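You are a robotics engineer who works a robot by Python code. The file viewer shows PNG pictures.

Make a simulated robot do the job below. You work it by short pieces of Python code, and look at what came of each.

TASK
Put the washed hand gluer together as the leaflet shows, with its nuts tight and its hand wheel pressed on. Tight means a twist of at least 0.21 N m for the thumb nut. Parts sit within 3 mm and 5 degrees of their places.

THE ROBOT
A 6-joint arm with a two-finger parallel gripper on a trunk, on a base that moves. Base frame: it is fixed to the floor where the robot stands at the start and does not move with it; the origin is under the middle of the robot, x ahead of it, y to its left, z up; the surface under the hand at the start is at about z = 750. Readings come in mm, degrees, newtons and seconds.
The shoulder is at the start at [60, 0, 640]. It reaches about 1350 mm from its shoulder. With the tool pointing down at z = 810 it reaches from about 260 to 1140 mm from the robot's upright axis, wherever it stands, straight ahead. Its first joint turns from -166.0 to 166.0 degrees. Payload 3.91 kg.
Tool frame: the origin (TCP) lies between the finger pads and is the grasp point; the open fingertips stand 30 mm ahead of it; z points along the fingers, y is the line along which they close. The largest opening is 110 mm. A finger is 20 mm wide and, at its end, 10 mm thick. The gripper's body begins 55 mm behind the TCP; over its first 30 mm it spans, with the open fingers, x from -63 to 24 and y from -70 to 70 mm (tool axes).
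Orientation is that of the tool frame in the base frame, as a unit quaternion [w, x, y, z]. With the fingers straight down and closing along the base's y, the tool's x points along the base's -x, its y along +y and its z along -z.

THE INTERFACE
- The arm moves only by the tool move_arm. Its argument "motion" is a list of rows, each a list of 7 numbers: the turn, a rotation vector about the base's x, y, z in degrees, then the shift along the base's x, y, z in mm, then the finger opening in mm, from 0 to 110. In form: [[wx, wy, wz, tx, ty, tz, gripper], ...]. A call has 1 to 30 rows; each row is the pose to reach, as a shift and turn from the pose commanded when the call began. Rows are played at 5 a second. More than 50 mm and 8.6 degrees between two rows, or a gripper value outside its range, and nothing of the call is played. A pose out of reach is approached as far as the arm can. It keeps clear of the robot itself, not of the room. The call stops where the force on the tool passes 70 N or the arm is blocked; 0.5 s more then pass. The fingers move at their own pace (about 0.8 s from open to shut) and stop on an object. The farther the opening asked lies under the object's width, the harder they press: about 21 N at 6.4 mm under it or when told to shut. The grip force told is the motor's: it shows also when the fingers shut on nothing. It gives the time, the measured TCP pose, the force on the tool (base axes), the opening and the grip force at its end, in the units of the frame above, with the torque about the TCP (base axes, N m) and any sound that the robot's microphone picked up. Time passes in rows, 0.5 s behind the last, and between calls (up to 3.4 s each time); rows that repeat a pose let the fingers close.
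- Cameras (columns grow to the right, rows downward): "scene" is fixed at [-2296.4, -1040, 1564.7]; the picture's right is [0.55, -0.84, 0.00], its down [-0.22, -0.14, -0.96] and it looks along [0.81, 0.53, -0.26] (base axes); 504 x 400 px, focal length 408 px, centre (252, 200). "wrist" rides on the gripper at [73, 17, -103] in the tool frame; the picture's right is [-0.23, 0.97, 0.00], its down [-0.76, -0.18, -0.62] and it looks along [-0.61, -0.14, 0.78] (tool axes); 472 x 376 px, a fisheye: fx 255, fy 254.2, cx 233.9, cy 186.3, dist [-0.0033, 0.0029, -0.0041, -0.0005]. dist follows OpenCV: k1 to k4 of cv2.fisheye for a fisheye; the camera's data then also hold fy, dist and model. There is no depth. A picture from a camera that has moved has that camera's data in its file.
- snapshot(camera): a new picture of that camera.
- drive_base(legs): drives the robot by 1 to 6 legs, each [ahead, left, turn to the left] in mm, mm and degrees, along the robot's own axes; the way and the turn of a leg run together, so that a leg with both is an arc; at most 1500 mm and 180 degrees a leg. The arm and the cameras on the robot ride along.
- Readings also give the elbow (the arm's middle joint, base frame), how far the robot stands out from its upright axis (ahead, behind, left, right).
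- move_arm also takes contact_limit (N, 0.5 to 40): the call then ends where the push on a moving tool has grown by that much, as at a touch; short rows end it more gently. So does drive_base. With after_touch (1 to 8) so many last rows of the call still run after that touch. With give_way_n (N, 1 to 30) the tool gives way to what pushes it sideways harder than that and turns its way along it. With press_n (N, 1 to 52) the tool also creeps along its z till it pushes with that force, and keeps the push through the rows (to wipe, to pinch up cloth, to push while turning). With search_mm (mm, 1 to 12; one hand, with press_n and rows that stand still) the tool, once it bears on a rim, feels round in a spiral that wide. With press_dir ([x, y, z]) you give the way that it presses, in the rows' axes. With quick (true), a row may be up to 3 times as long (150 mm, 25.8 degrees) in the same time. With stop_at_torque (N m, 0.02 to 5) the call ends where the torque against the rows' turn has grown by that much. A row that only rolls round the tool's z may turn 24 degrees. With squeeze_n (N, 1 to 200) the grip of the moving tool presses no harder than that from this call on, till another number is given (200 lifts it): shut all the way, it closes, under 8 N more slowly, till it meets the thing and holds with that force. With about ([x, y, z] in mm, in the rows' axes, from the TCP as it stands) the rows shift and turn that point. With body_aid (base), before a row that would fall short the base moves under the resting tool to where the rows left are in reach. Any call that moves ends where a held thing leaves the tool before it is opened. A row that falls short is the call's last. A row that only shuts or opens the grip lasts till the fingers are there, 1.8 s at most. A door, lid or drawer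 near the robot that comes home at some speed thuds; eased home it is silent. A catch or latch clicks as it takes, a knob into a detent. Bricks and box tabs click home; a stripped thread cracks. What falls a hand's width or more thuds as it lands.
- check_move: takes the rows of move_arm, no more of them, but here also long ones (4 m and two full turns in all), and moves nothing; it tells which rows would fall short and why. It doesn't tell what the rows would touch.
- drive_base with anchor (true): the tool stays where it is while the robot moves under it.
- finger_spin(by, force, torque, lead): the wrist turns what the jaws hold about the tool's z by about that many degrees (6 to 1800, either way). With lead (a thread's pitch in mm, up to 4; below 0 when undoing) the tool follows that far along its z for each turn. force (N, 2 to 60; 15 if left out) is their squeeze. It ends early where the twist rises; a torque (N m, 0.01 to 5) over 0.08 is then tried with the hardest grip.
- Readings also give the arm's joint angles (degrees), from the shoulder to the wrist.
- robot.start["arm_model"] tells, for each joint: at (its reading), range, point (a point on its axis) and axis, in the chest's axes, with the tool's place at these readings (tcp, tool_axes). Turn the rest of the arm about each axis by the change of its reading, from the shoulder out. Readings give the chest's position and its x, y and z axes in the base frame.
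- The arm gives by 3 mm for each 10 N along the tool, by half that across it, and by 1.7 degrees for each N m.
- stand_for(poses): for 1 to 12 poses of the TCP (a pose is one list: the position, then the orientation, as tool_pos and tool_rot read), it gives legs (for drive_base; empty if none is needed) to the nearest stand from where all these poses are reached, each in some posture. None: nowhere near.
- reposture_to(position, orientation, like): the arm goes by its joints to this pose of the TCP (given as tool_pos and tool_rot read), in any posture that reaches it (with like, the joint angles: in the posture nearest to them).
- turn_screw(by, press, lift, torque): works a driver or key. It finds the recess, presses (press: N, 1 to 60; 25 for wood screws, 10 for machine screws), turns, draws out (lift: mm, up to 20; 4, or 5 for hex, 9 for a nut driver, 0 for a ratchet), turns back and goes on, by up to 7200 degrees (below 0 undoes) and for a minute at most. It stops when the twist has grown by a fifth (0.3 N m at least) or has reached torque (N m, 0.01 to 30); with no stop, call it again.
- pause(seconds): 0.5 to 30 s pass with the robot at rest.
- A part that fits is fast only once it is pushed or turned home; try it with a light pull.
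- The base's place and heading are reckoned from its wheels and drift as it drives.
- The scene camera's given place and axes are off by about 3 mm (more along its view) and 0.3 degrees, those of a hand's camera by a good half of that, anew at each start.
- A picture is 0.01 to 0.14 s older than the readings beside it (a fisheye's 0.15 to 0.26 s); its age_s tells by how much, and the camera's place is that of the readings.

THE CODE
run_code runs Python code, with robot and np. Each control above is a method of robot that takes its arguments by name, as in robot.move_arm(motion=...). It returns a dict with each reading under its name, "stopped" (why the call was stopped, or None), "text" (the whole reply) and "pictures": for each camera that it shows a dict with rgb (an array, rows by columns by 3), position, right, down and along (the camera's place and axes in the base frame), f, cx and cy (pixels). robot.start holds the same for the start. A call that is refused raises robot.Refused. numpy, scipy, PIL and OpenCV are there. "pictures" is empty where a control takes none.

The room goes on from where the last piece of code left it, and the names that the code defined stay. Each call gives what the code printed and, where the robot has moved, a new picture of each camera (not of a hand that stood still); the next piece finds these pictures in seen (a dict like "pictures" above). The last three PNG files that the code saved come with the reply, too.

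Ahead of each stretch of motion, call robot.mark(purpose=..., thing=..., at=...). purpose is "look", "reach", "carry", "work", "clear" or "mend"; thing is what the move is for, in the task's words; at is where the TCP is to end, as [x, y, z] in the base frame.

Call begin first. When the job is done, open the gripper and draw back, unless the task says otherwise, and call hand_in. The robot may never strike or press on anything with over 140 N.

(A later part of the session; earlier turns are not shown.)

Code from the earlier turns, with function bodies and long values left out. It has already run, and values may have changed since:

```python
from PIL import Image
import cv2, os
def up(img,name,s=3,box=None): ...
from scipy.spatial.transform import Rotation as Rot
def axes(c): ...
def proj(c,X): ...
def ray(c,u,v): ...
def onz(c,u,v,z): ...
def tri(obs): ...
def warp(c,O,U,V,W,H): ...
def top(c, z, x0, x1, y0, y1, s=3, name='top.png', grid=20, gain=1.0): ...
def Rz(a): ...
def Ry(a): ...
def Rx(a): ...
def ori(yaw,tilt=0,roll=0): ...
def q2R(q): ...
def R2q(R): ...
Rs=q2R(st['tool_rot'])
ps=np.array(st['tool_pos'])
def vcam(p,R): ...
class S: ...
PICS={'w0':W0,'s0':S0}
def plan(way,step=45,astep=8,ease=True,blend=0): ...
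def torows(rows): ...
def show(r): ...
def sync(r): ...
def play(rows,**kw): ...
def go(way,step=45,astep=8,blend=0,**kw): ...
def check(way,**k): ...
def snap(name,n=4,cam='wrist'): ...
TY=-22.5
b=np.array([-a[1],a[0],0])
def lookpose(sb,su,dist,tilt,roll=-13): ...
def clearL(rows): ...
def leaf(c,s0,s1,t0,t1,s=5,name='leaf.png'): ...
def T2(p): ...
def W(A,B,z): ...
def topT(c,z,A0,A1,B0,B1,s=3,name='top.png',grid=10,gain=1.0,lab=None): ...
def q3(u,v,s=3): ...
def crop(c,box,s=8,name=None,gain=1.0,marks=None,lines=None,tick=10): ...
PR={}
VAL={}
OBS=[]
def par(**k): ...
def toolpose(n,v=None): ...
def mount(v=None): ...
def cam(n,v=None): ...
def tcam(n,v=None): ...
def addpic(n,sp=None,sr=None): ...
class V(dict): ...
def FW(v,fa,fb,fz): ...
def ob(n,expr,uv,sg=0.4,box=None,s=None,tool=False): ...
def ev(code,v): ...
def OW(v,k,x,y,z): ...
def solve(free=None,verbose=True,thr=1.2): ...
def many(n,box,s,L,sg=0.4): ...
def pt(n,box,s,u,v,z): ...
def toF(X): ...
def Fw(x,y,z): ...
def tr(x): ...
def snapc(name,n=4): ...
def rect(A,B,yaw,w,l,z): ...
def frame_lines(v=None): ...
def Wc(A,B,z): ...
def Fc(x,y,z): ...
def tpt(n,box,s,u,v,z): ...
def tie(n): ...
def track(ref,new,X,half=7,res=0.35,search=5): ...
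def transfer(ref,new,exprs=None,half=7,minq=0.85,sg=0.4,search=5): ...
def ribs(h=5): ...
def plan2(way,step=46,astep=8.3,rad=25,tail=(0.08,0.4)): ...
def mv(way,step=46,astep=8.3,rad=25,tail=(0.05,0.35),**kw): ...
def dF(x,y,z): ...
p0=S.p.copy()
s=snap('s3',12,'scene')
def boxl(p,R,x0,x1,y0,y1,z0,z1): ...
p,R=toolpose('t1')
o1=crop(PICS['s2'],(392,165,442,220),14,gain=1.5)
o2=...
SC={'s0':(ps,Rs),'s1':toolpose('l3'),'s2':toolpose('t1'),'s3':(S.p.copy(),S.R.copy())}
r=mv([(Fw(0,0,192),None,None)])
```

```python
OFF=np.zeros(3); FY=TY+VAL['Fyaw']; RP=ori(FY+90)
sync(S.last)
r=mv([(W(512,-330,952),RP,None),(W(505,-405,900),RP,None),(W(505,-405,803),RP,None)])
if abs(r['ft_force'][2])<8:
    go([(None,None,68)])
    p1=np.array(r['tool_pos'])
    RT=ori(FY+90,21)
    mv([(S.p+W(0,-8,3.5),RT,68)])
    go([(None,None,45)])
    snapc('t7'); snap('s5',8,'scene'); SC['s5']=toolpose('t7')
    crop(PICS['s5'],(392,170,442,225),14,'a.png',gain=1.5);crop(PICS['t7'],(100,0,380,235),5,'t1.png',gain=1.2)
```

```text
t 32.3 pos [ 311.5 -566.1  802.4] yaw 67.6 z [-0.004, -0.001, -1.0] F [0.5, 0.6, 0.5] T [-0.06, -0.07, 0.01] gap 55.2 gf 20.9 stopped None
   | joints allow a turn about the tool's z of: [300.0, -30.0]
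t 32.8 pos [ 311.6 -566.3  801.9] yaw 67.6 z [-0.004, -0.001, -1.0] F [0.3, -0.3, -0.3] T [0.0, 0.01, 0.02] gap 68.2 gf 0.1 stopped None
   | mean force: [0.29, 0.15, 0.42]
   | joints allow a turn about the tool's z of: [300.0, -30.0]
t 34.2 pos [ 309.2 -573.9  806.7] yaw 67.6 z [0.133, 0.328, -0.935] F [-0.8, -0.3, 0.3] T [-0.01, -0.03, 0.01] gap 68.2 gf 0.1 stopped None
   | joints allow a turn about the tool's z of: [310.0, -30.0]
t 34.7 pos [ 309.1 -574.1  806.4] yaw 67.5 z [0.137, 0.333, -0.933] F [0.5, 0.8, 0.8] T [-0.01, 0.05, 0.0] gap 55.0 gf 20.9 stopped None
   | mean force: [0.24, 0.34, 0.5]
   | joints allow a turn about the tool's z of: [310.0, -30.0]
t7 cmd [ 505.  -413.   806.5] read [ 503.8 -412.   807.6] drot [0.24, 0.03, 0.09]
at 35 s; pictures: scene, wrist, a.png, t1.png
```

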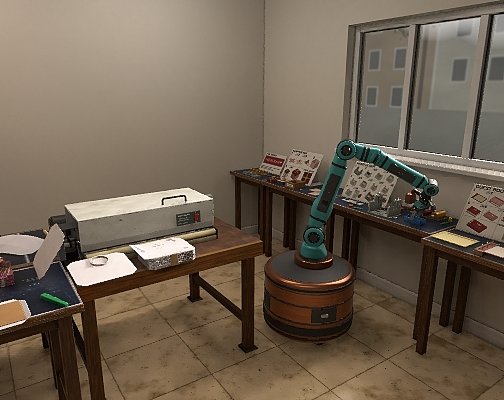

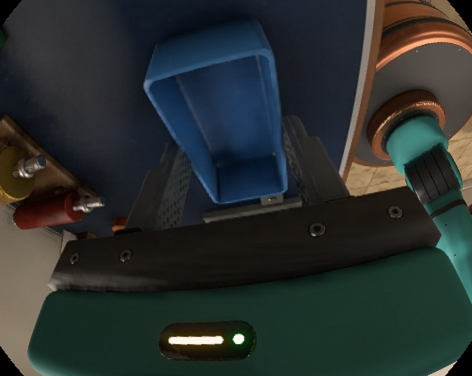

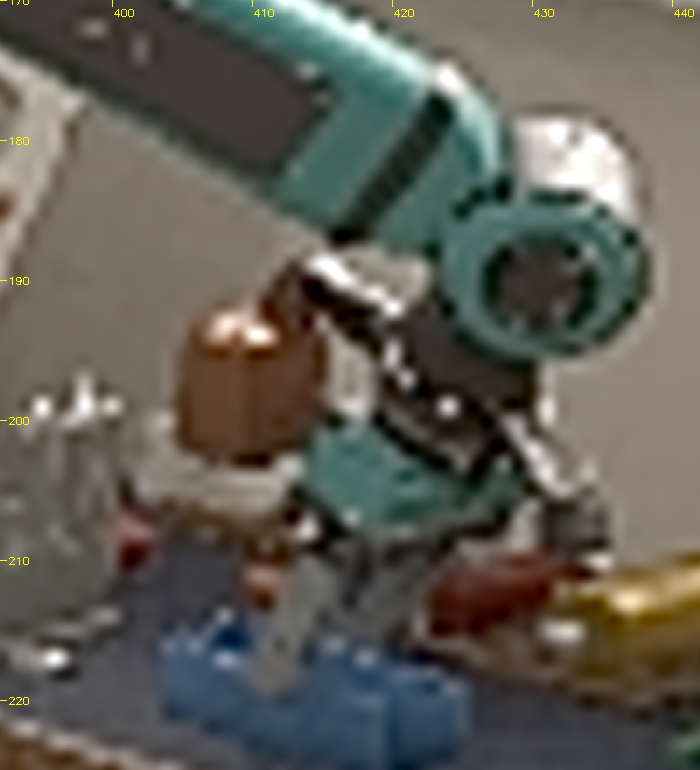

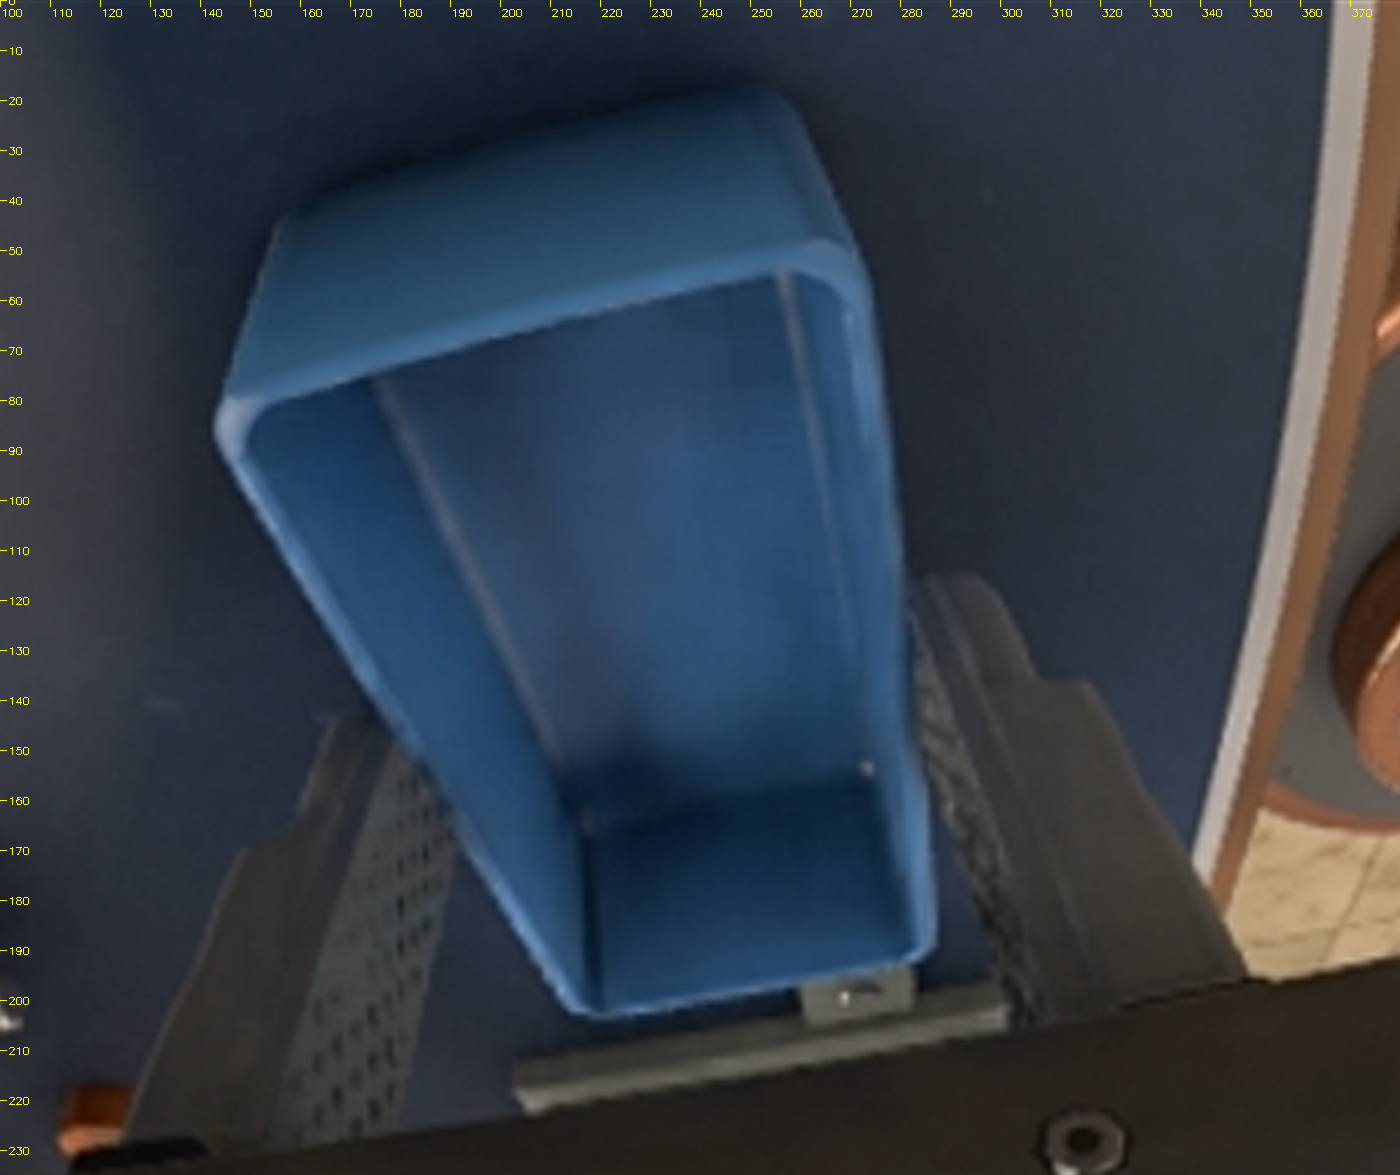

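```python
SOFF=np.array([2.4,-0.7])
def intool(n,u,v,y=0):
    p,R=SC[n]; c=PICS[n]; d=R.T@ray(c,u+SOFF[0],v+SOFF[1]); o=R.T@(c['position']-p); return o+d*(y-o[1])/d[1]
for nm,(u,v) in dict(cuBL=(180,440),cuB=(245,465),cuBR=(305,450),cuTL=(185,345),cuTR=(328,350),camC=(577,530),camB=(585,570),camR=(610,530),camL=(543,535),tip=(275,697)).items():
    print(nm,intool('s5',392+u/14,170+v/14,{'c':0,'t':32}[nm[0]] if not nm.startswith('cam') else 16))
for nm,(u,v) in dict(cuBL=(140,462),cuB=(185,470),cuTL=(125,345),camC=(487,398),camR=(515,400),camB=(487,420),tip=(268,680)).items():
    print('s2',nm,intool('s2',392+u/14,165+v/14,{'c':0,'t':44}[nm[0]] if not nm.startswith('cam') else 16))
p,R=toolpose('t7'); zr=p[2]-807+787.7
e=np.array([pt('t7',(100,0),5,u,v,zr) for u,v in[(530,315),(760,992),(300,565),(470,855),(868,400),(918,850)]]); print(e-T2(p))
```

```text
cuBL [-106.3    0.   -29.6]
cuB [-73.    0.  -38.4]
cuBR [-50.9   0.  -61.6]
cuTL [-124.7    0.   -69.8]
cuTR [ -62.7    0.  -107.8]
camC [  81.3   16.  -112.7]
camB [ 92.6  16.  -99.6]
camR [  93.7   16.  -121.3]
camL [  69.5   16.  -101.8]
tip [ 5.2 32.  28.8]
s2 cuBL [-126.     0.   -32.2]
s2 cuB [-98.3   0.  -35. ]
s2 cuTL [-142.3    0.   -84.3]
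s2 camC [  81.7   16.  -112.3]
s2 camR [  96.4   16.  -114.8]
s2 camB [  83.    16.  -102.9]
s2 tip [ 5.4 44.  31.1]
[[ -1.  -50.1 -19.3]
 [ -0.6  70.7 -19.3]
 [ 27.6 -30.7 -19.3]
 [ 28.4  20.8 -19.3]
 [-26.5 -34.2 -19.3]
 [-26.6  38.9 -19.3]]
at 35 s; pictures: none, as the robot has not moved
```

```python
RT=ori(FY+90,25)
go([(None,None,63)])
mv([(S.p+W(0,3,-0.3),RT,63)])
go([(None,None,45)])
snapc('t8')
robot.mark(purpose='carry',thing='glue tray',at=Fw(-0.6,-7,55).tolist())
r=mv([(W(505,-405,905),RT,None),(W(512,-330,957),RT,None),(Fw(-.6,-7,197),RT,None),(Fw(-.6,-7,95),RT,None)])
snapc('t9'); snap('s6',8,'scene'); SC['s6']=toolpose('t9')
crop(cam('t9'),(40,0,440,235),3.5,'t1.png',gain=1.2,lines=frame_lines()+ribs())
crop(PICS['s6'],(365,160,415,220),14,'a.png',gain=1.5);crop(PICS['t8'],(100,0,380,235),5,'b.png',gain=1.2);
```

```text
t 35.3 pos [ 309.  -573.8  805.2] yaw 67.5 z [0.134, 0.334, -0.933] F [0.1, -0.2, -0.6] T [0.02, -0.02, -0.01] gap 63.3 gf 0.1 stopped None
   | mean force: [-0.07, -0.02, 0.55]
   | joints allow a turn about the tool's z of: [310.0, -30.0]
t 36.3 pos [ 308.9 -571.5  805.4] yaw 67.6 z [0.161, 0.392, -0.906] F [-0.8, -0.5, -0.4] T [-0.01, 0.0, -0.05] gap 63.3 gf 0.1 stopped None
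   | joints allow a turn about the tool's z of: [310.0, -20.0]
t 36.9 pos [ 308.4 -572.   805.9] yaw 67.7 z [0.158, 0.395, -0.905] F [0.7, 0.6, -0.4] T [0.03, 0.02, -0.05] gap 55.1 gf 21.1 stopped None
   | mean force: [-0.14, -0.1, -0.01]
   | joints allow a turn about the tool's z of: [310.0, -20.0]
t8 cmd [ 505.  -410.   806.2] read [ 503.8 -410.6  807. ] drot [0.22, 0.17, 0.12]
t 39.5 pos [ 413.4 -362.3  855.4] yaw 67.5 z [0.163, 0.388, -0.907] F [0.0, 0.0, 0.1] T [0.01, 0.01, 0.02] gap 55.1 gf 21.1 stopped None
   | joints allow a turn about the tool's z of: [300.0, -40.0]
t9 cmd [ 521.3 -178.1  854.8] read [ 519.4 -177.4  855. ] drot [-0.17, -0.14, 0.19]
at 39 s; pictures: scene, wrist, t1.png, a.png, b.png
```

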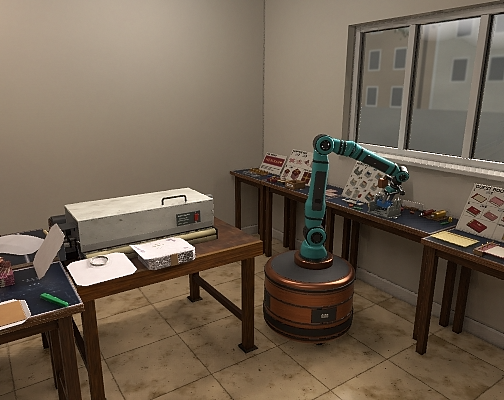

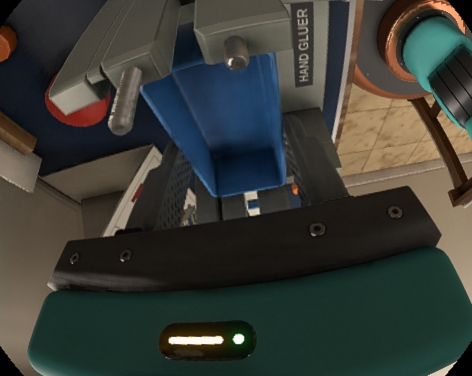

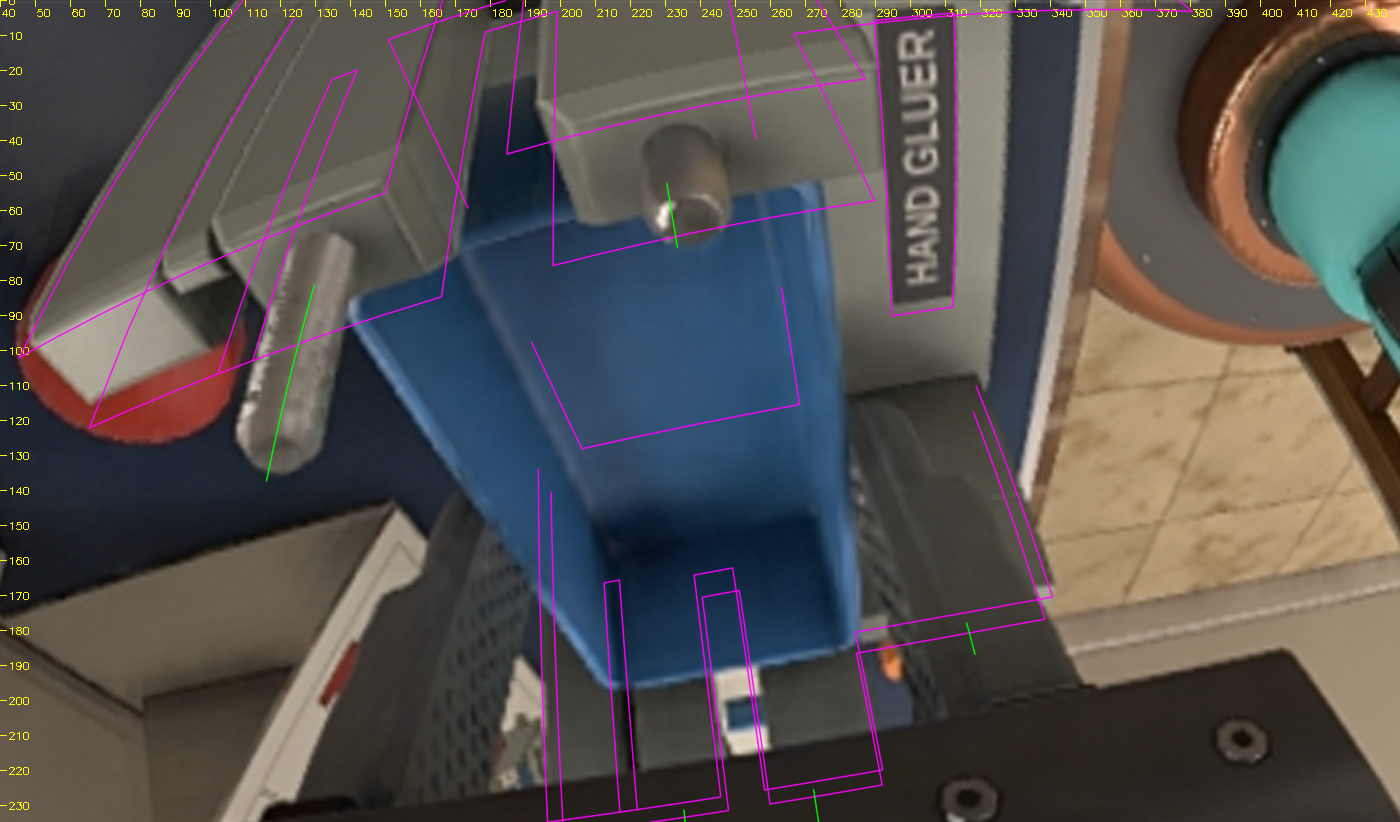

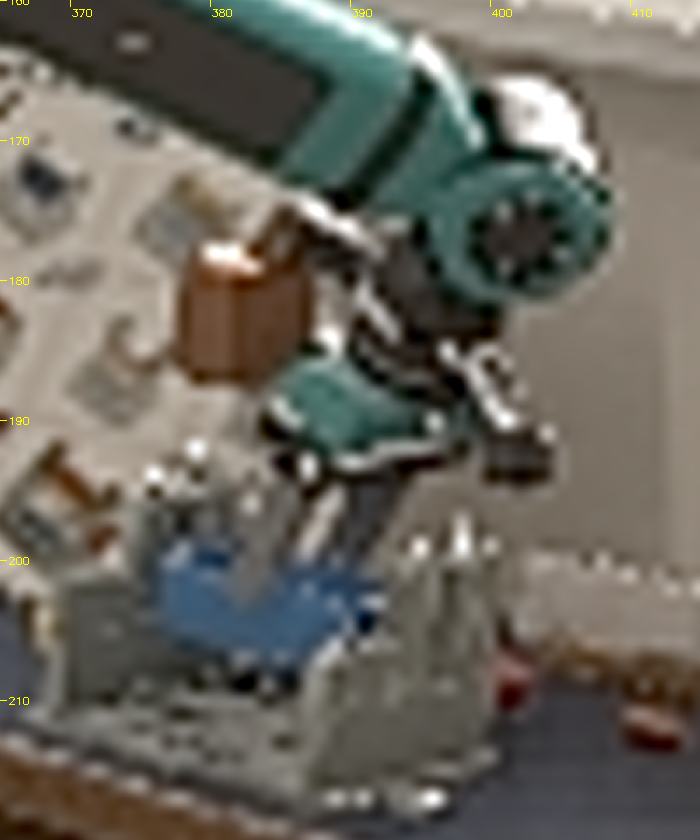

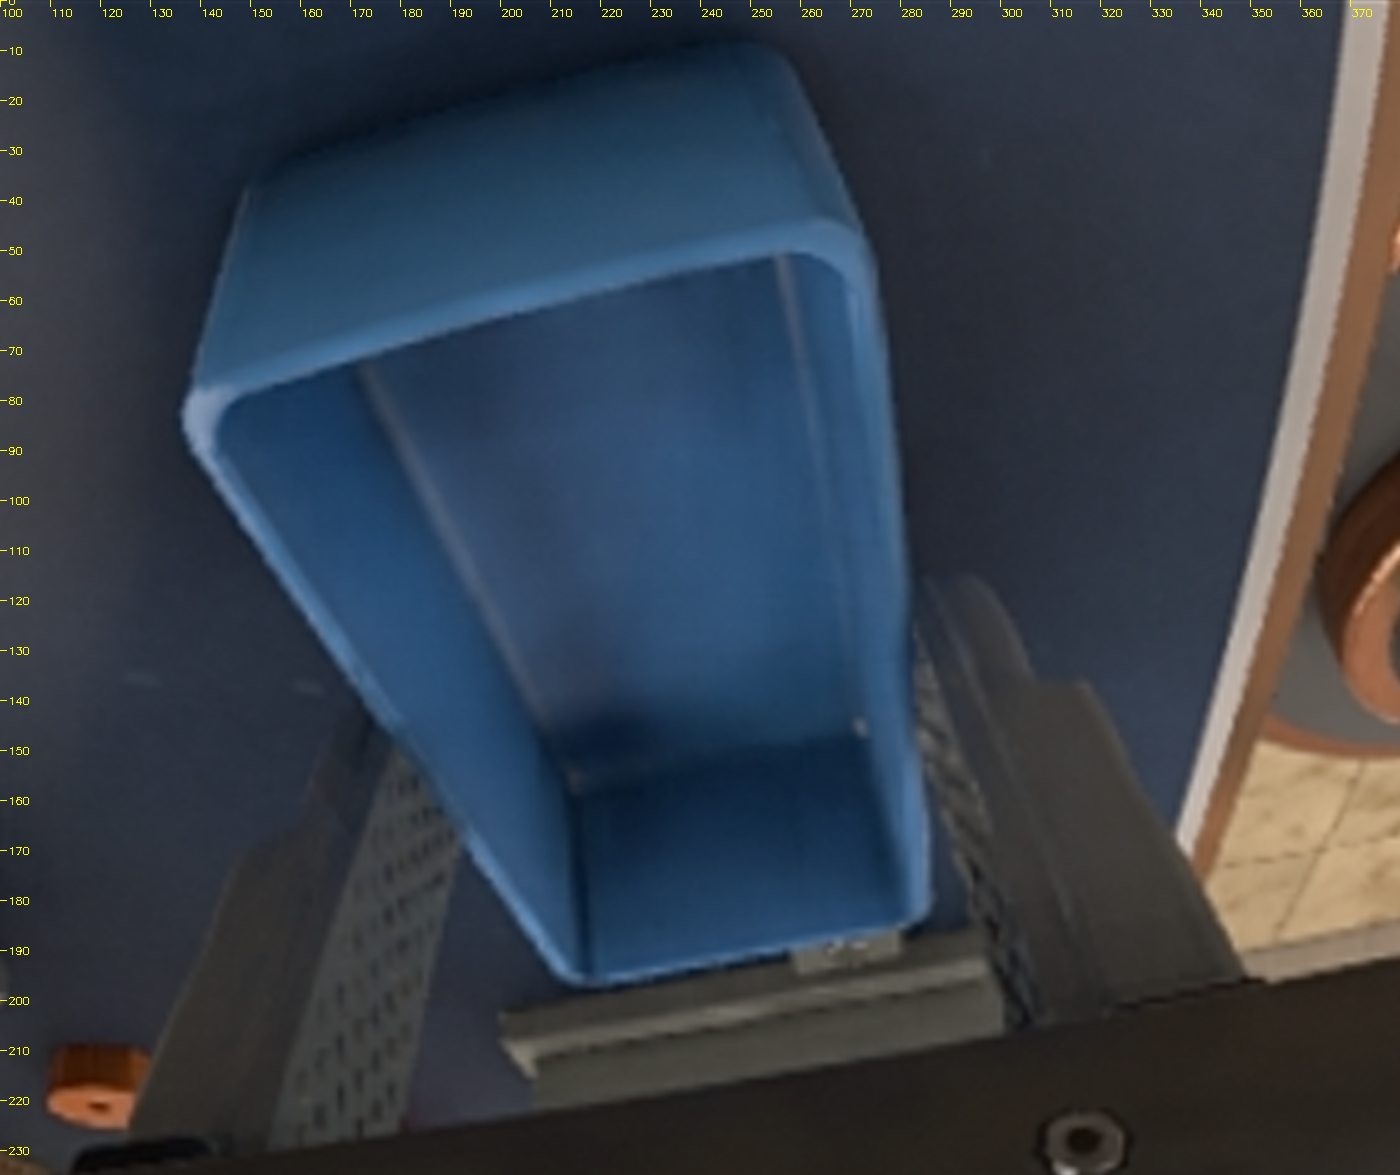

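```python
PR['t9_z']=(0,5.)
crop(PICS['t9'],(40,0,330,145),4.8,'a.png',gain=1.2)
many('t9',(40,0),3.5,[('F(p3,-bp,h2+hs)',278,447),('F(p2,-bp,h2+hp)',694,214)],.8)
many('t9',(40,0),3.5,[('F(la1,lb,0)',892,305),('F(la0,lb,0)',951,295),('F(la1,-lb,0)',876,21)],.5)
many('t9',(40,0),3.5,[('F(ca1,-bi,h2)',886,170),('F(ca1,-bo,h2)',877,63),('F(ca2,-bi,h2)',92,404),('F(ca2,-bo,h2)',24,340)],1.)
ob('t8','W(n2A,n2B,nz)',(100,1105),.5,(100,0),5)
solve()
p,R=toolpose('t9'); print('tcp in frame',toF(T2(p)), 'yaw',np.degrees(np.arctan2(-R[0,1],R[1,1]))-TY-VAL['Fyaw'],T2(R[:,2])*100)
p,R=toolpose('t8'); zr=p[2]-806.3+787.7
e=np.array([pt('t8',(100,0),5,u,v,zr) for u,v in[(530,295),(760,953),(300,585),(470,850),(870,400),(915,830)]]); print(e-T2(p))
crop(cam('t9'),(40,0,440,235),3.5,'t1.png',gain=1.2,lines=frame_lines());
```

```text
rms 0.43
mx=-2.90(0.6), my=-1.35(0.4), mz=0.20(1.0), mrx=-0.22(0.1), mry=-0.13(0.1), mrz=-0.08(0.1), FA=521.70(0.6), FB=-171.02(0.8), Fz=758.62(1.4), Fyaw=-0.13(0.2), zt=749.16(1.6), la0=-71.00(0.5), la1=-55.40(0.4), lb=39.82(0.2), ca0=-78.83(0.5), ca1=-30.86(0.3), ca2=44.73(0.5), bi=71.02(0.4), bo=82.17(0.4), h1=67.69(0.5), h2=101.48(0.6), sw=4.82(0.2), g0=23.57(0.6), g1=27.57(0.6), p1=-57.87(0.4), p2=-15.36(0.3), p3=14.10(0.4), bp=76.31(0.4), hp=8.43(0.2), hs=20.67(0.3), hsl=44.41(0.5), hg=41.74(0.7), pRA=521.73(1.1), pRB=49.02(1.6), pLA=523.34(1.5), pLB=201.87(2.5), pz=766.02(2.0), g1aA=452.69(1.0), g1aB=-1.58(1.4), g1bA=444.67(1.0), g1bB=26.03(1.5), g2aA=629.29(1.3), g2aB=-521.62(1.7), g2bA=657.91(1.4), g2bB=-522.54(1.7), gz=759.02(1.6), n1A=455.57(1.2), n1B=81.70(1.5), nz=762.15(1.2), lfA=617.48(1.0), lfB=-87.43(1.0), lfz=753.41(1.7), fo=55.97(0.4), fw=9.79(0.2), ft=30.10(0.7), d1A=517.60(0.9), d1B=-305.51(1.0), d2A=470.44(0.9), d2B=-44.97(1.2), lugb=112.25(0.8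), luga0=-43.29(0.8), luga1=-18.66(0.8), lugz=-6.96(1.9), n2A=673.62(0.8), n2B=-269.12(0.9)
f1 [np.float64(1.11), np.float64(3.08), np.float64(-1.53), np.float64(-0.57), np.float64(-0.88), np.float64(0.33)]; f2 [np.float64(0.93), np.float64(-1.22), np.float64(-1.93), np.float64(-0.03), np.float64(-0.01), np.float64(-0.01)]; f3 [np.float64(1.59), np.float64(1.29), np.float64(-2.6), np.float64(0.1), np.float64(-0.2), np.float64(0.14)]; t1 [np.float64(0.8), np.float64(-0.69), np.float64(-1.71), np.float64(-0.14), np.float64(-0.13), np.float64(0.04)]; t5 [np.float64(-0.49), np.float64(-0.37), np.float64(6.25), np.float64(-0.1), np.float64(0.12), np.float64(-0.22)]; t6 [np.float64(-0.67), np.float64(-0.37), np.float64(0.06), np.float64(-0.03), np.float64(-0.04), np.float64(-0.21)]; t8 [np.float64(-0.08), np.float64(0.1), np.float64(-0.04), np.float64(0.0), np.float64(0.01), np.float64(0.03)]; t9 [np.float64(0.79), np.float64(0.07), np.float64(1.42), np.float64(0.11), np.float64(0.11), np.float64(0.1)]; w0 [np.float64(-0.07), np.float64(0.16), np.float64(0.07), np.float64(-0.06), np.float64(0.06), np.float64(0.08)]; 
  big t9 F(la1,-lb,0) [-0.2 -2.6]
  big t9 F(ca1,-bi,h2) [-0.4  1.8]
  big t9 F(ca1,-bo,h2) [-0.1 -2. ]
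  big t9 F(ca2,-bo,h2) [ 0.4 -1.6]
tcp in frame [-1.6 -6.  97.8] yaw 90.35053743971795 [ -0.1  42.2 -90.7]
[[ -2.2 -53.2 -18.6]
 [ -2.   66.5 -18.6]
 [ 27.1 -29.4 -18.6]
 [ 28.2  21.9 -18.6]
 [-26.2 -35.3 -18.6]
 [-26.7  38.2 -18.6]]
at 39 s; pictures: a.png, t1.png
```

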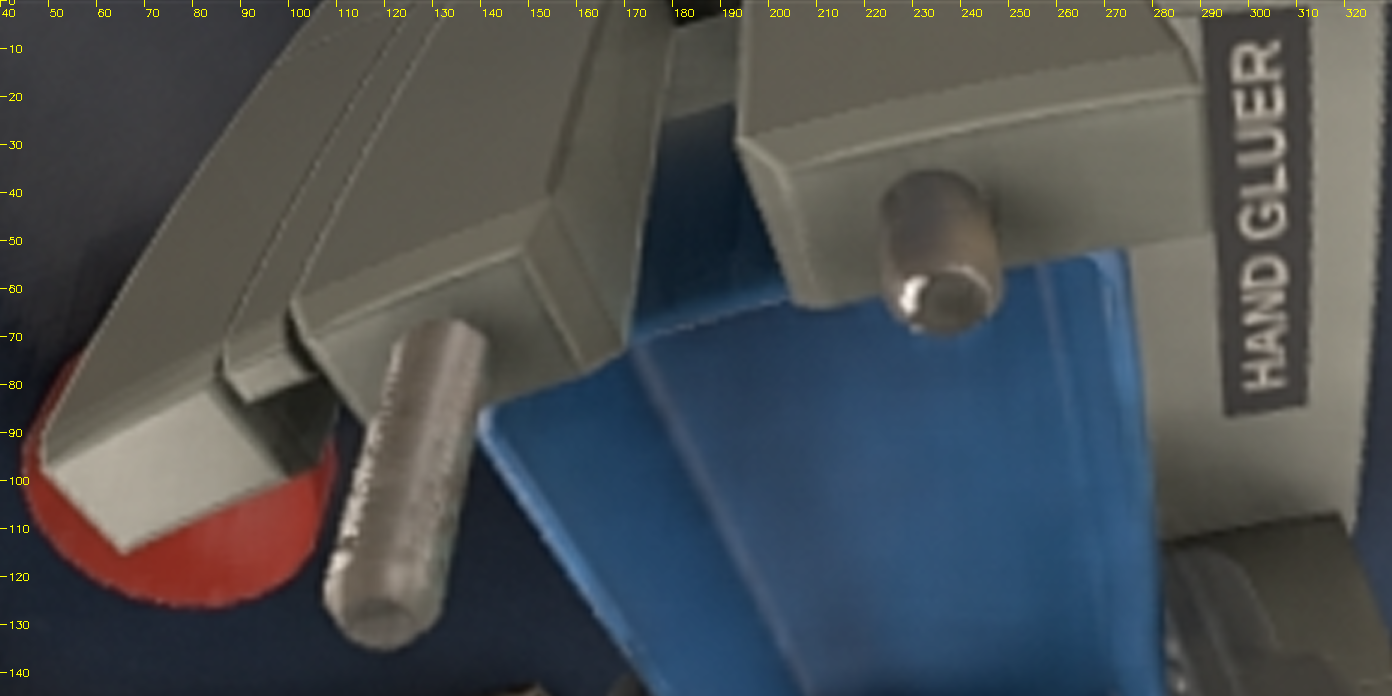

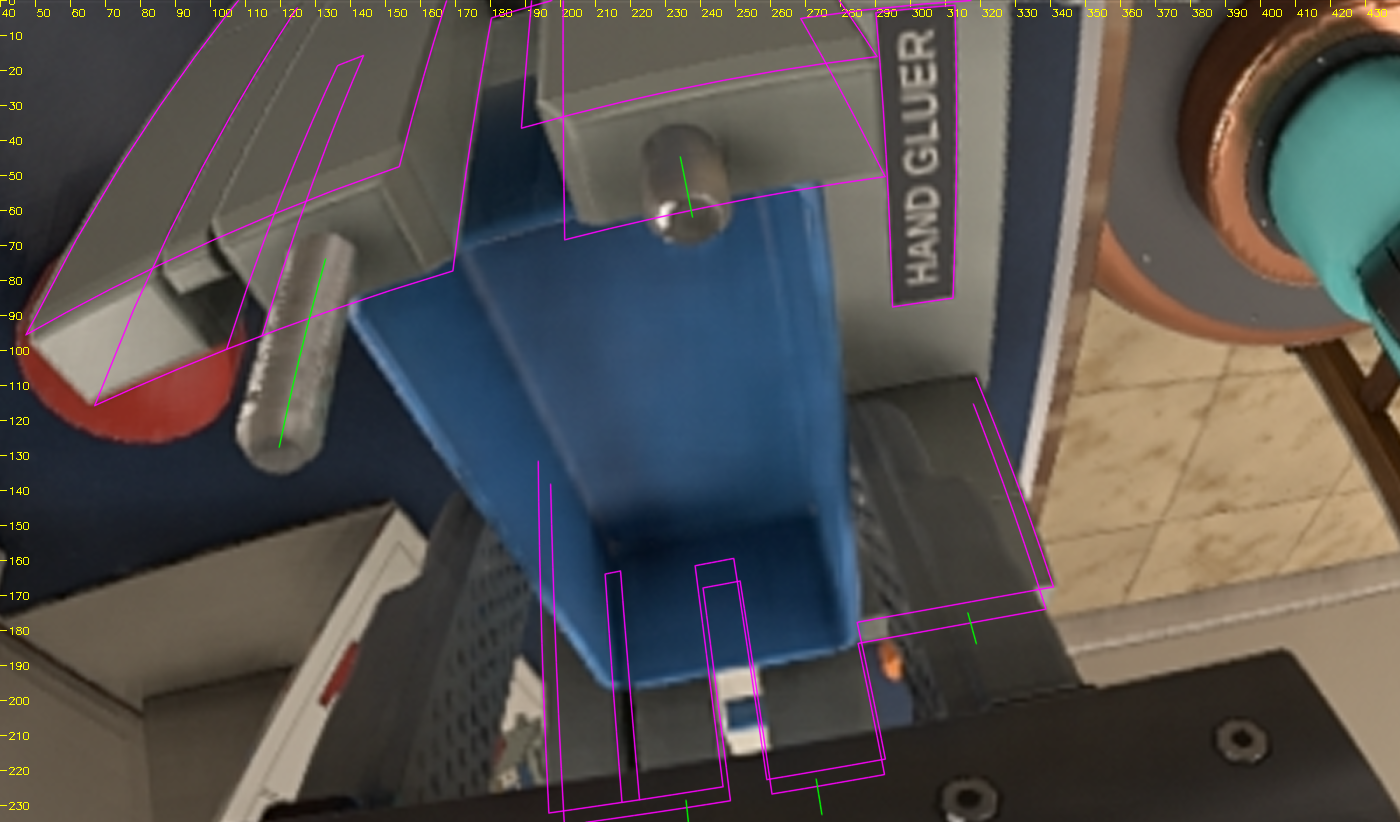

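```python
OBS[:]=[o for o in OBS if not(o[0]=='t9' and o[1] in('F(la1,-lb,0)','F(ca1,-bi,h2)','F(ca1,-bo,h2)','F(ca2,-bo,h2)'))]
p0=S.p.copy()
r=go([(p0+dF(.4,-.6,-18),None,None),(p0+dF(.4,-.6,-44),None,None)],step=5,contact_limit=3)
print(toF(T2(r['tool_pos'])))
```

```text
t 41.9 pos [ 414.2 -363.4  822.3] yaw 67.6 z [0.158, 0.39, -0.907] F [-0.2, -0.3, -0.1] T [0.0, 0.01, 0.0] gap 55.1 gf 21.1 stopped stopped in row 9: the force on the tool changed by as much as was asked; the commanded pose now lies on the row's line, as far along as the tool got
   | joints allow a turn about the tool's z of: [300.0, -40.0]
   | stopped in row 9: the force on the tool changed by as much as was asked; the commanded pose now lies on the row's line, as far along as the tool got
[ 0.1 -6.2 63.7]
at 42 s; pictures: scene, wrist
```

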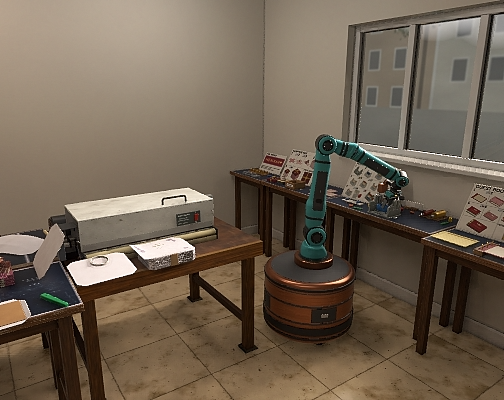

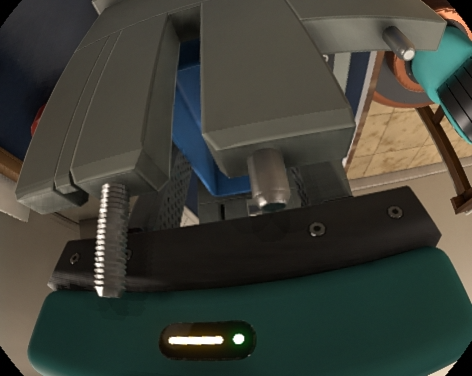

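```python
def where(r):
    F=np.array(r['ft_force']);T=np.array(r['ft_torque'])*1000
    print('F(table)',T2(F),'T',T2(T),'contact A,B if vertical',T2([-T[1]/F[2],T[0]/F[2],0])[:2] if abs(F[2])>1 else None,'tcp',toF(T2(r['tool_pos'])))
r=play([(S.p+dF(0,0,-3.0),S.R,S.g)]); where(r)
snapc('t10'); snap('s7',8,'scene')
o=[crop(PICS[k],(150,110,310,230),4.3,gain=1.5) for k in('t9','t10')];Image.fromarray(np.hstack(o)).save('b.png')
crop(PICS['s7'],(365,165,415,220),14,'a.png',gain=1.5);
```

```text
t 42.3 pos [ 413.7 -363.6  822. ] yaw 67.5 z [0.167, 0.387, -0.907] F [1.6, 3.0, 5.6] T [-0.07, -0.09, 0.01] gap 55.1 gf 20.8 stopped None
   | joints allow a turn about the tool's z of: [300.0, -40.0]
F(table) [0.3 3.4 5.6] T [ -30.2 -109.9   10. ] contact A,B if vertical [19.6 -5.4] tcp [-0.3 -6.6 63.4]
t10 cmd [ 521.7 -177.2  819.3] read [ 521.2 -178.   820.8] drot [-0.11, -0.53, 0.09]
at 42 s; pictures: scene, wrist, b.png, a.png
```

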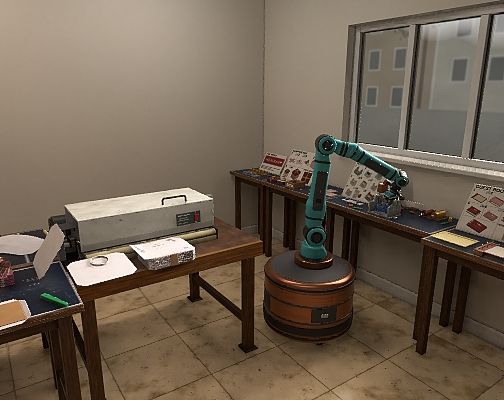

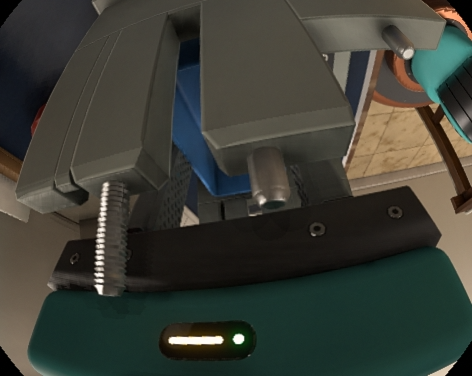

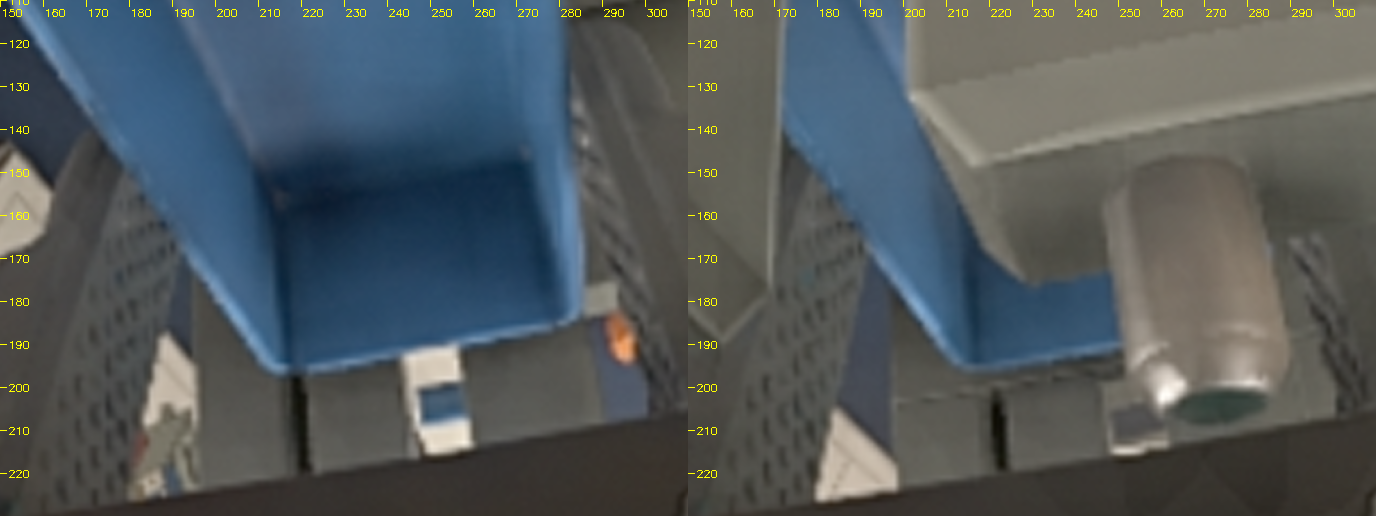

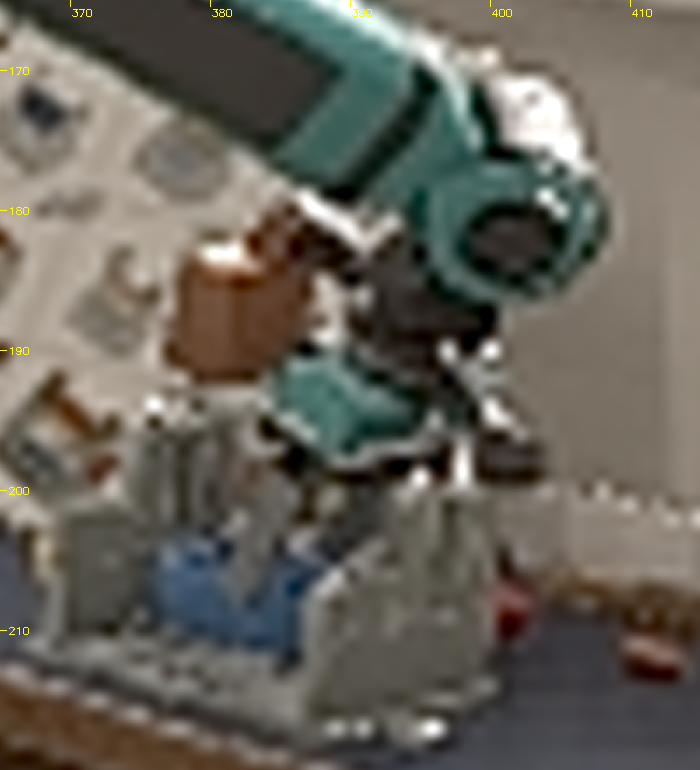

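```python
def topF(c,z,x0,x1,y0,y1,s=8,name=None,grid=5,gain=1.0,lab=10,contrast=None):
    Wd=int((y1-y0)*s);H=int((x1-x0)*s)
    im=warp(c,Fw(x1,y1,z),dF(0,-1/s,0),dF(-1/s,0,0),Wd,H).astype(float)
    if contrast: im=(im-contrast[0])*255/(contrast[1]-contrast[0])
    im=np.clip(255*(np.clip(im,0,255)/255.)**(1/gain),0,255).astype(np.uint8).copy()
    if grid:
        ov=im.copy()
        for x in np.arange(np.ceil(x0/grid)*grid,x1,grid):
            r=int(round((x1-x)*s)); cv2.line(ov,(0,r),(Wd,r),(0,255,255),1)
            if x%lab==0:
                for o in(im,ov): cv2.putText(o,'%d'%x,(2,r-2),0,0.4,(255,255,0),1)
        for y in np.arange(np.ceil(y0/grid)*grid,y1,grid):
            q=int(round((y1-y)*s)); cv2.line(ov,(q,0),(q,H),(0,255,255),1)
            if y%lab==0:
                for o in(im,ov): cv2.putText(o,'%d'%y,(q+2,12),0,0.4,(255,255,0),1)
        im=cv2.addWeighted(im,0.82,ov,0.18,0)
    if name: Image.fromarray(im).save(name)
    return im
topF(cam('f2'),6,-40,40,-72,72,9,'a.png',contrast=(40,190))
o=[topF(cam('f3'),6,-40,40,12,72,7,contrast=(40,190)),topF(cam('f1'),6,-40,40,-72,-12,7,contrast=(40,190)),topF(cam('t6'),6,-40,40,-72,-42,7,contrast=(20,140))]
Image.fromarray(np.hstack(o)).save('b.png')
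def onplane(c,u,v,P0,n):
    d=ray(c,u,v); return c['position']+d*((P0-c['position'])@n)/(d@n)
for u,v in[(600,1000),(600,1028),(930,940),(930,968)]: print(toF(T2(onplane(cam('t8'),100+u/5,v/5,Fw(0,-90.5,0),b))))
```

```text
[ 23.8 -90.4  -4.9]
[ 24.3 -90.4   1.9]
[-51.1 -90.6  -4.8]
[-49.8 -90.6   1.8]
at 42 s; pictures: a.png, b.png
```

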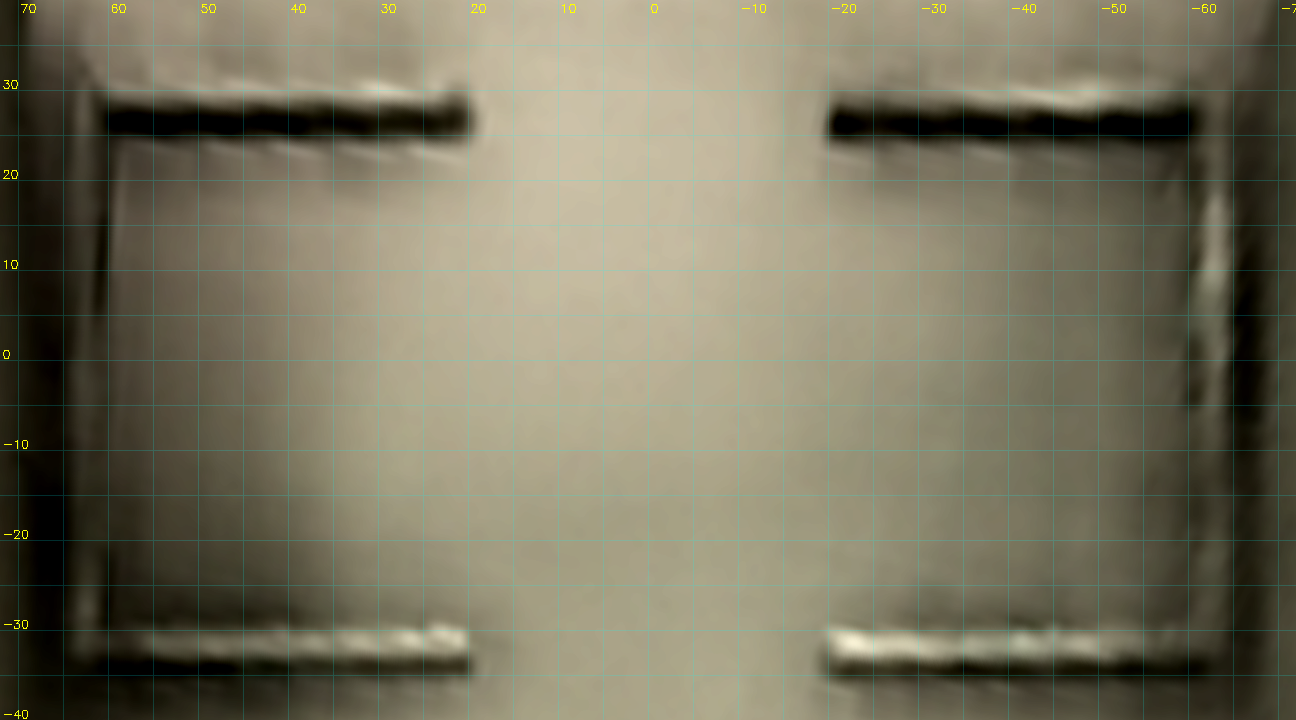

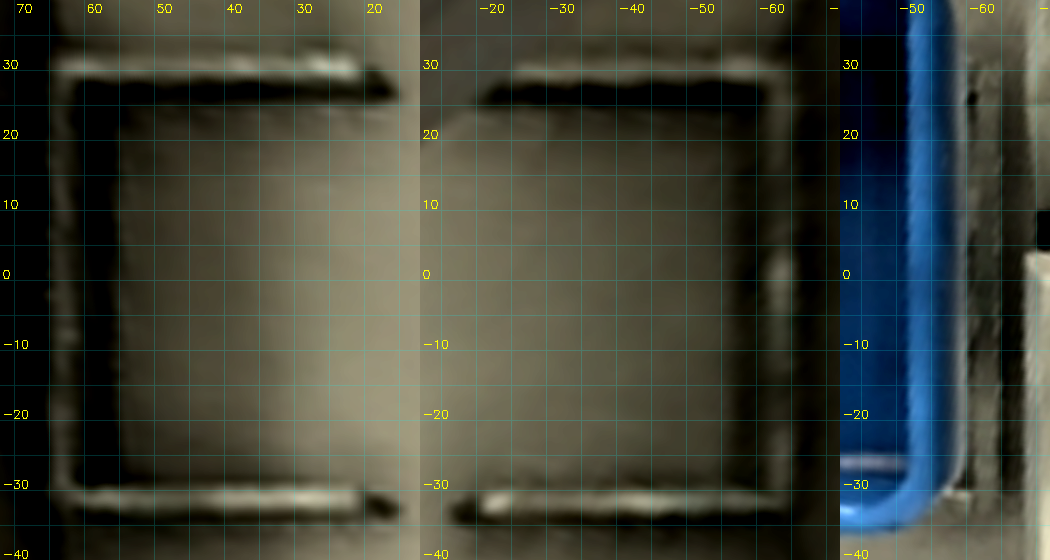

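```python
crop(cam('t10'),(0,0,472,310),3,'a.png',gain=1.3,lines=frame_lines())
p,R=toolpose('t10'); print(toF(T2(p)),np.degrees(np.arctan2(-R[0,1],R[1,1]))-TY-VAL['Fyaw'],T2(R[:,2])*100)
```

```text
[-0.5 -7.  62.2] 90.30838235725808 [  0.4  42.2 -90.7]
at 42 s; pictures: a.png
```

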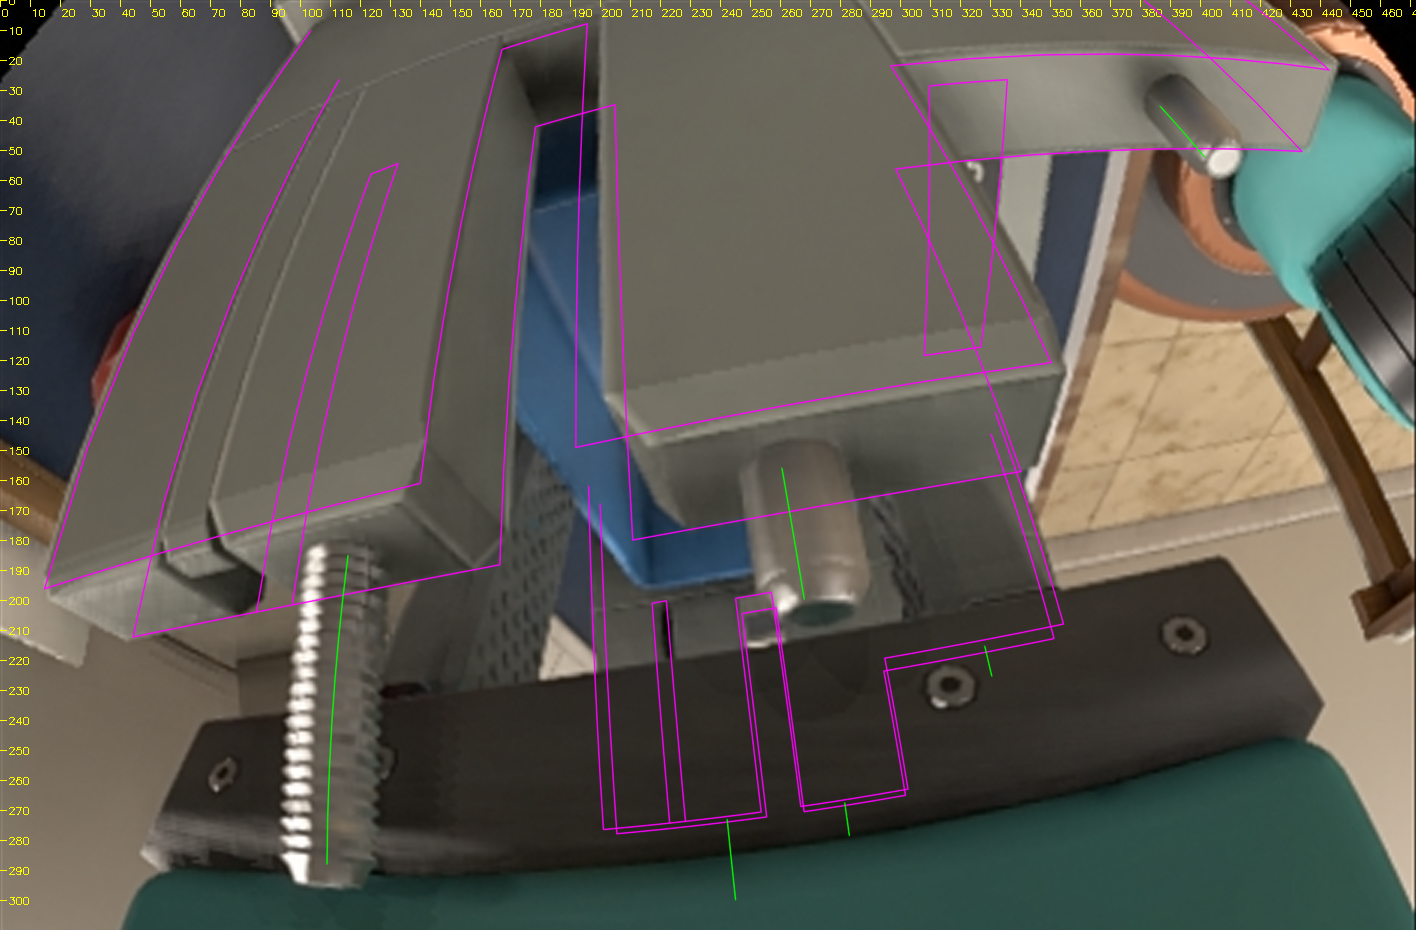

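```python
p0=S.p.copy()
r=play([(p0+dF(-0.6,0.2,2.6),S.R,S.g),(p0+dF(-1.4,0.4,2.6),S.R,S.g)]); where(r)
r=go([(p0+dF(-1.4,0.4,-8),None,None)],step=3,contact_limit=4); where(r)
```

```text
t 43.0 pos [ 412.3 -362.4  821.5] yaw 67.5 z [0.161, 0.387, -0.908] F [-1.0, 0.2, -0.8] T [-0.01, -0.02, -0.02] gap 55.1 gf 21.1 stopped None
   | joints allow a turn about the tool's z of: [300.0, -40.0]
F(table) [-1.  -0.2 -0.8] T [ -1.6 -22.3 -20. ] contact A,B if vertical None tcp [-2.1 -6.  62.9]
t 44.0 pos [ 411.6 -362.1  820.5] yaw 67.5 z [0.16, 0.387, -0.908] F [0.1, -0.3, 1.2] T [-0.03, 0.03, 0.02] gap 55.1 gf 21.0 stopped stopped in row 2: the force on the tool changed by as much as was asked; the commanded pose now lies on the row's line, as far along as the tool got
   | joints allow a turn about the tool's z of: [300.0, -40.0]
   | stopped in row 2: the force on the tool changed by as much as was asked; the commanded pose now lies on the row's line, as far along as the tool got
F(table) [ 0.2 -0.2  1.2] T [-39.2  16.2  20. ] contact A,B if vertical [-13.5 -32.7] tcp [-2.8 -6.  61.9]
at 44 s; pictures: scene, wrist
```

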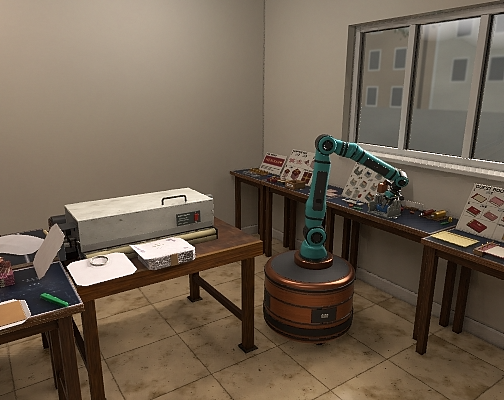

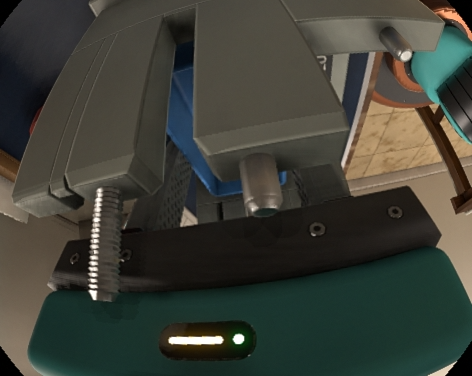

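```python
snapc('t11')
pp=S.p+dF(0,0,-2.5)
r=play([(pp,S.R,S.g)]); where(r)
r=robot.pause(seconds=0.6); S.last=r; show(r); where(r)
snapc('t12')
o=[crop(PICS[k],(150,110,310,230),4.3,gain=1.5) for k in('t10','t12')];Image.fromarray(np.hstack(o)).save('b.png')
```

```text
t11 cmd [ 518.8 -177.   820.5] read [ 519.5 -177.3  822.2] drot [0.11, -0.1, -0.0]
t 44.5 pos [ 411.1 -362.5  820.2] yaw 67.4 z [0.16, 0.386, -0.908] F [2.3, 1.5, 5.3] T [-0.13, 0.19, 0.02] gap 55.1 gf 20.8 stopped None
   | joints allow a turn about the tool's z of: [300.0, -40.0]
F(table) [1.6 2.3 5.3] T [-192.8  125.8   20. ] contact A,B if vertical [-23.7 -36.4] tcp [-3.2 -6.6 61.6]
t 45.1 pos [ 412.4 -363.2  820.4] yaw 67.4 z [0.159, 0.385, -0.909] F [1.6, 1.3, 4.2] T [-0.16, 0.13, -0.05] gap 55.1 gf 20.7 stopped None
   | mean force: [0.98, 1.88, 5.54]
F(table) [1.  1.8 4.2] T [-197.6   58.9  -50. ] contact A,B if vertical [-14. -47.] tcp [-1.7 -6.7 61.8]
t12 cmd [ 518.8 -177.   818. ] read [ 519.5 -178.   819. ] drot [-0.12, 0.19, -0.03]
at 45 s; pictures: scene, wrist, b.png
```

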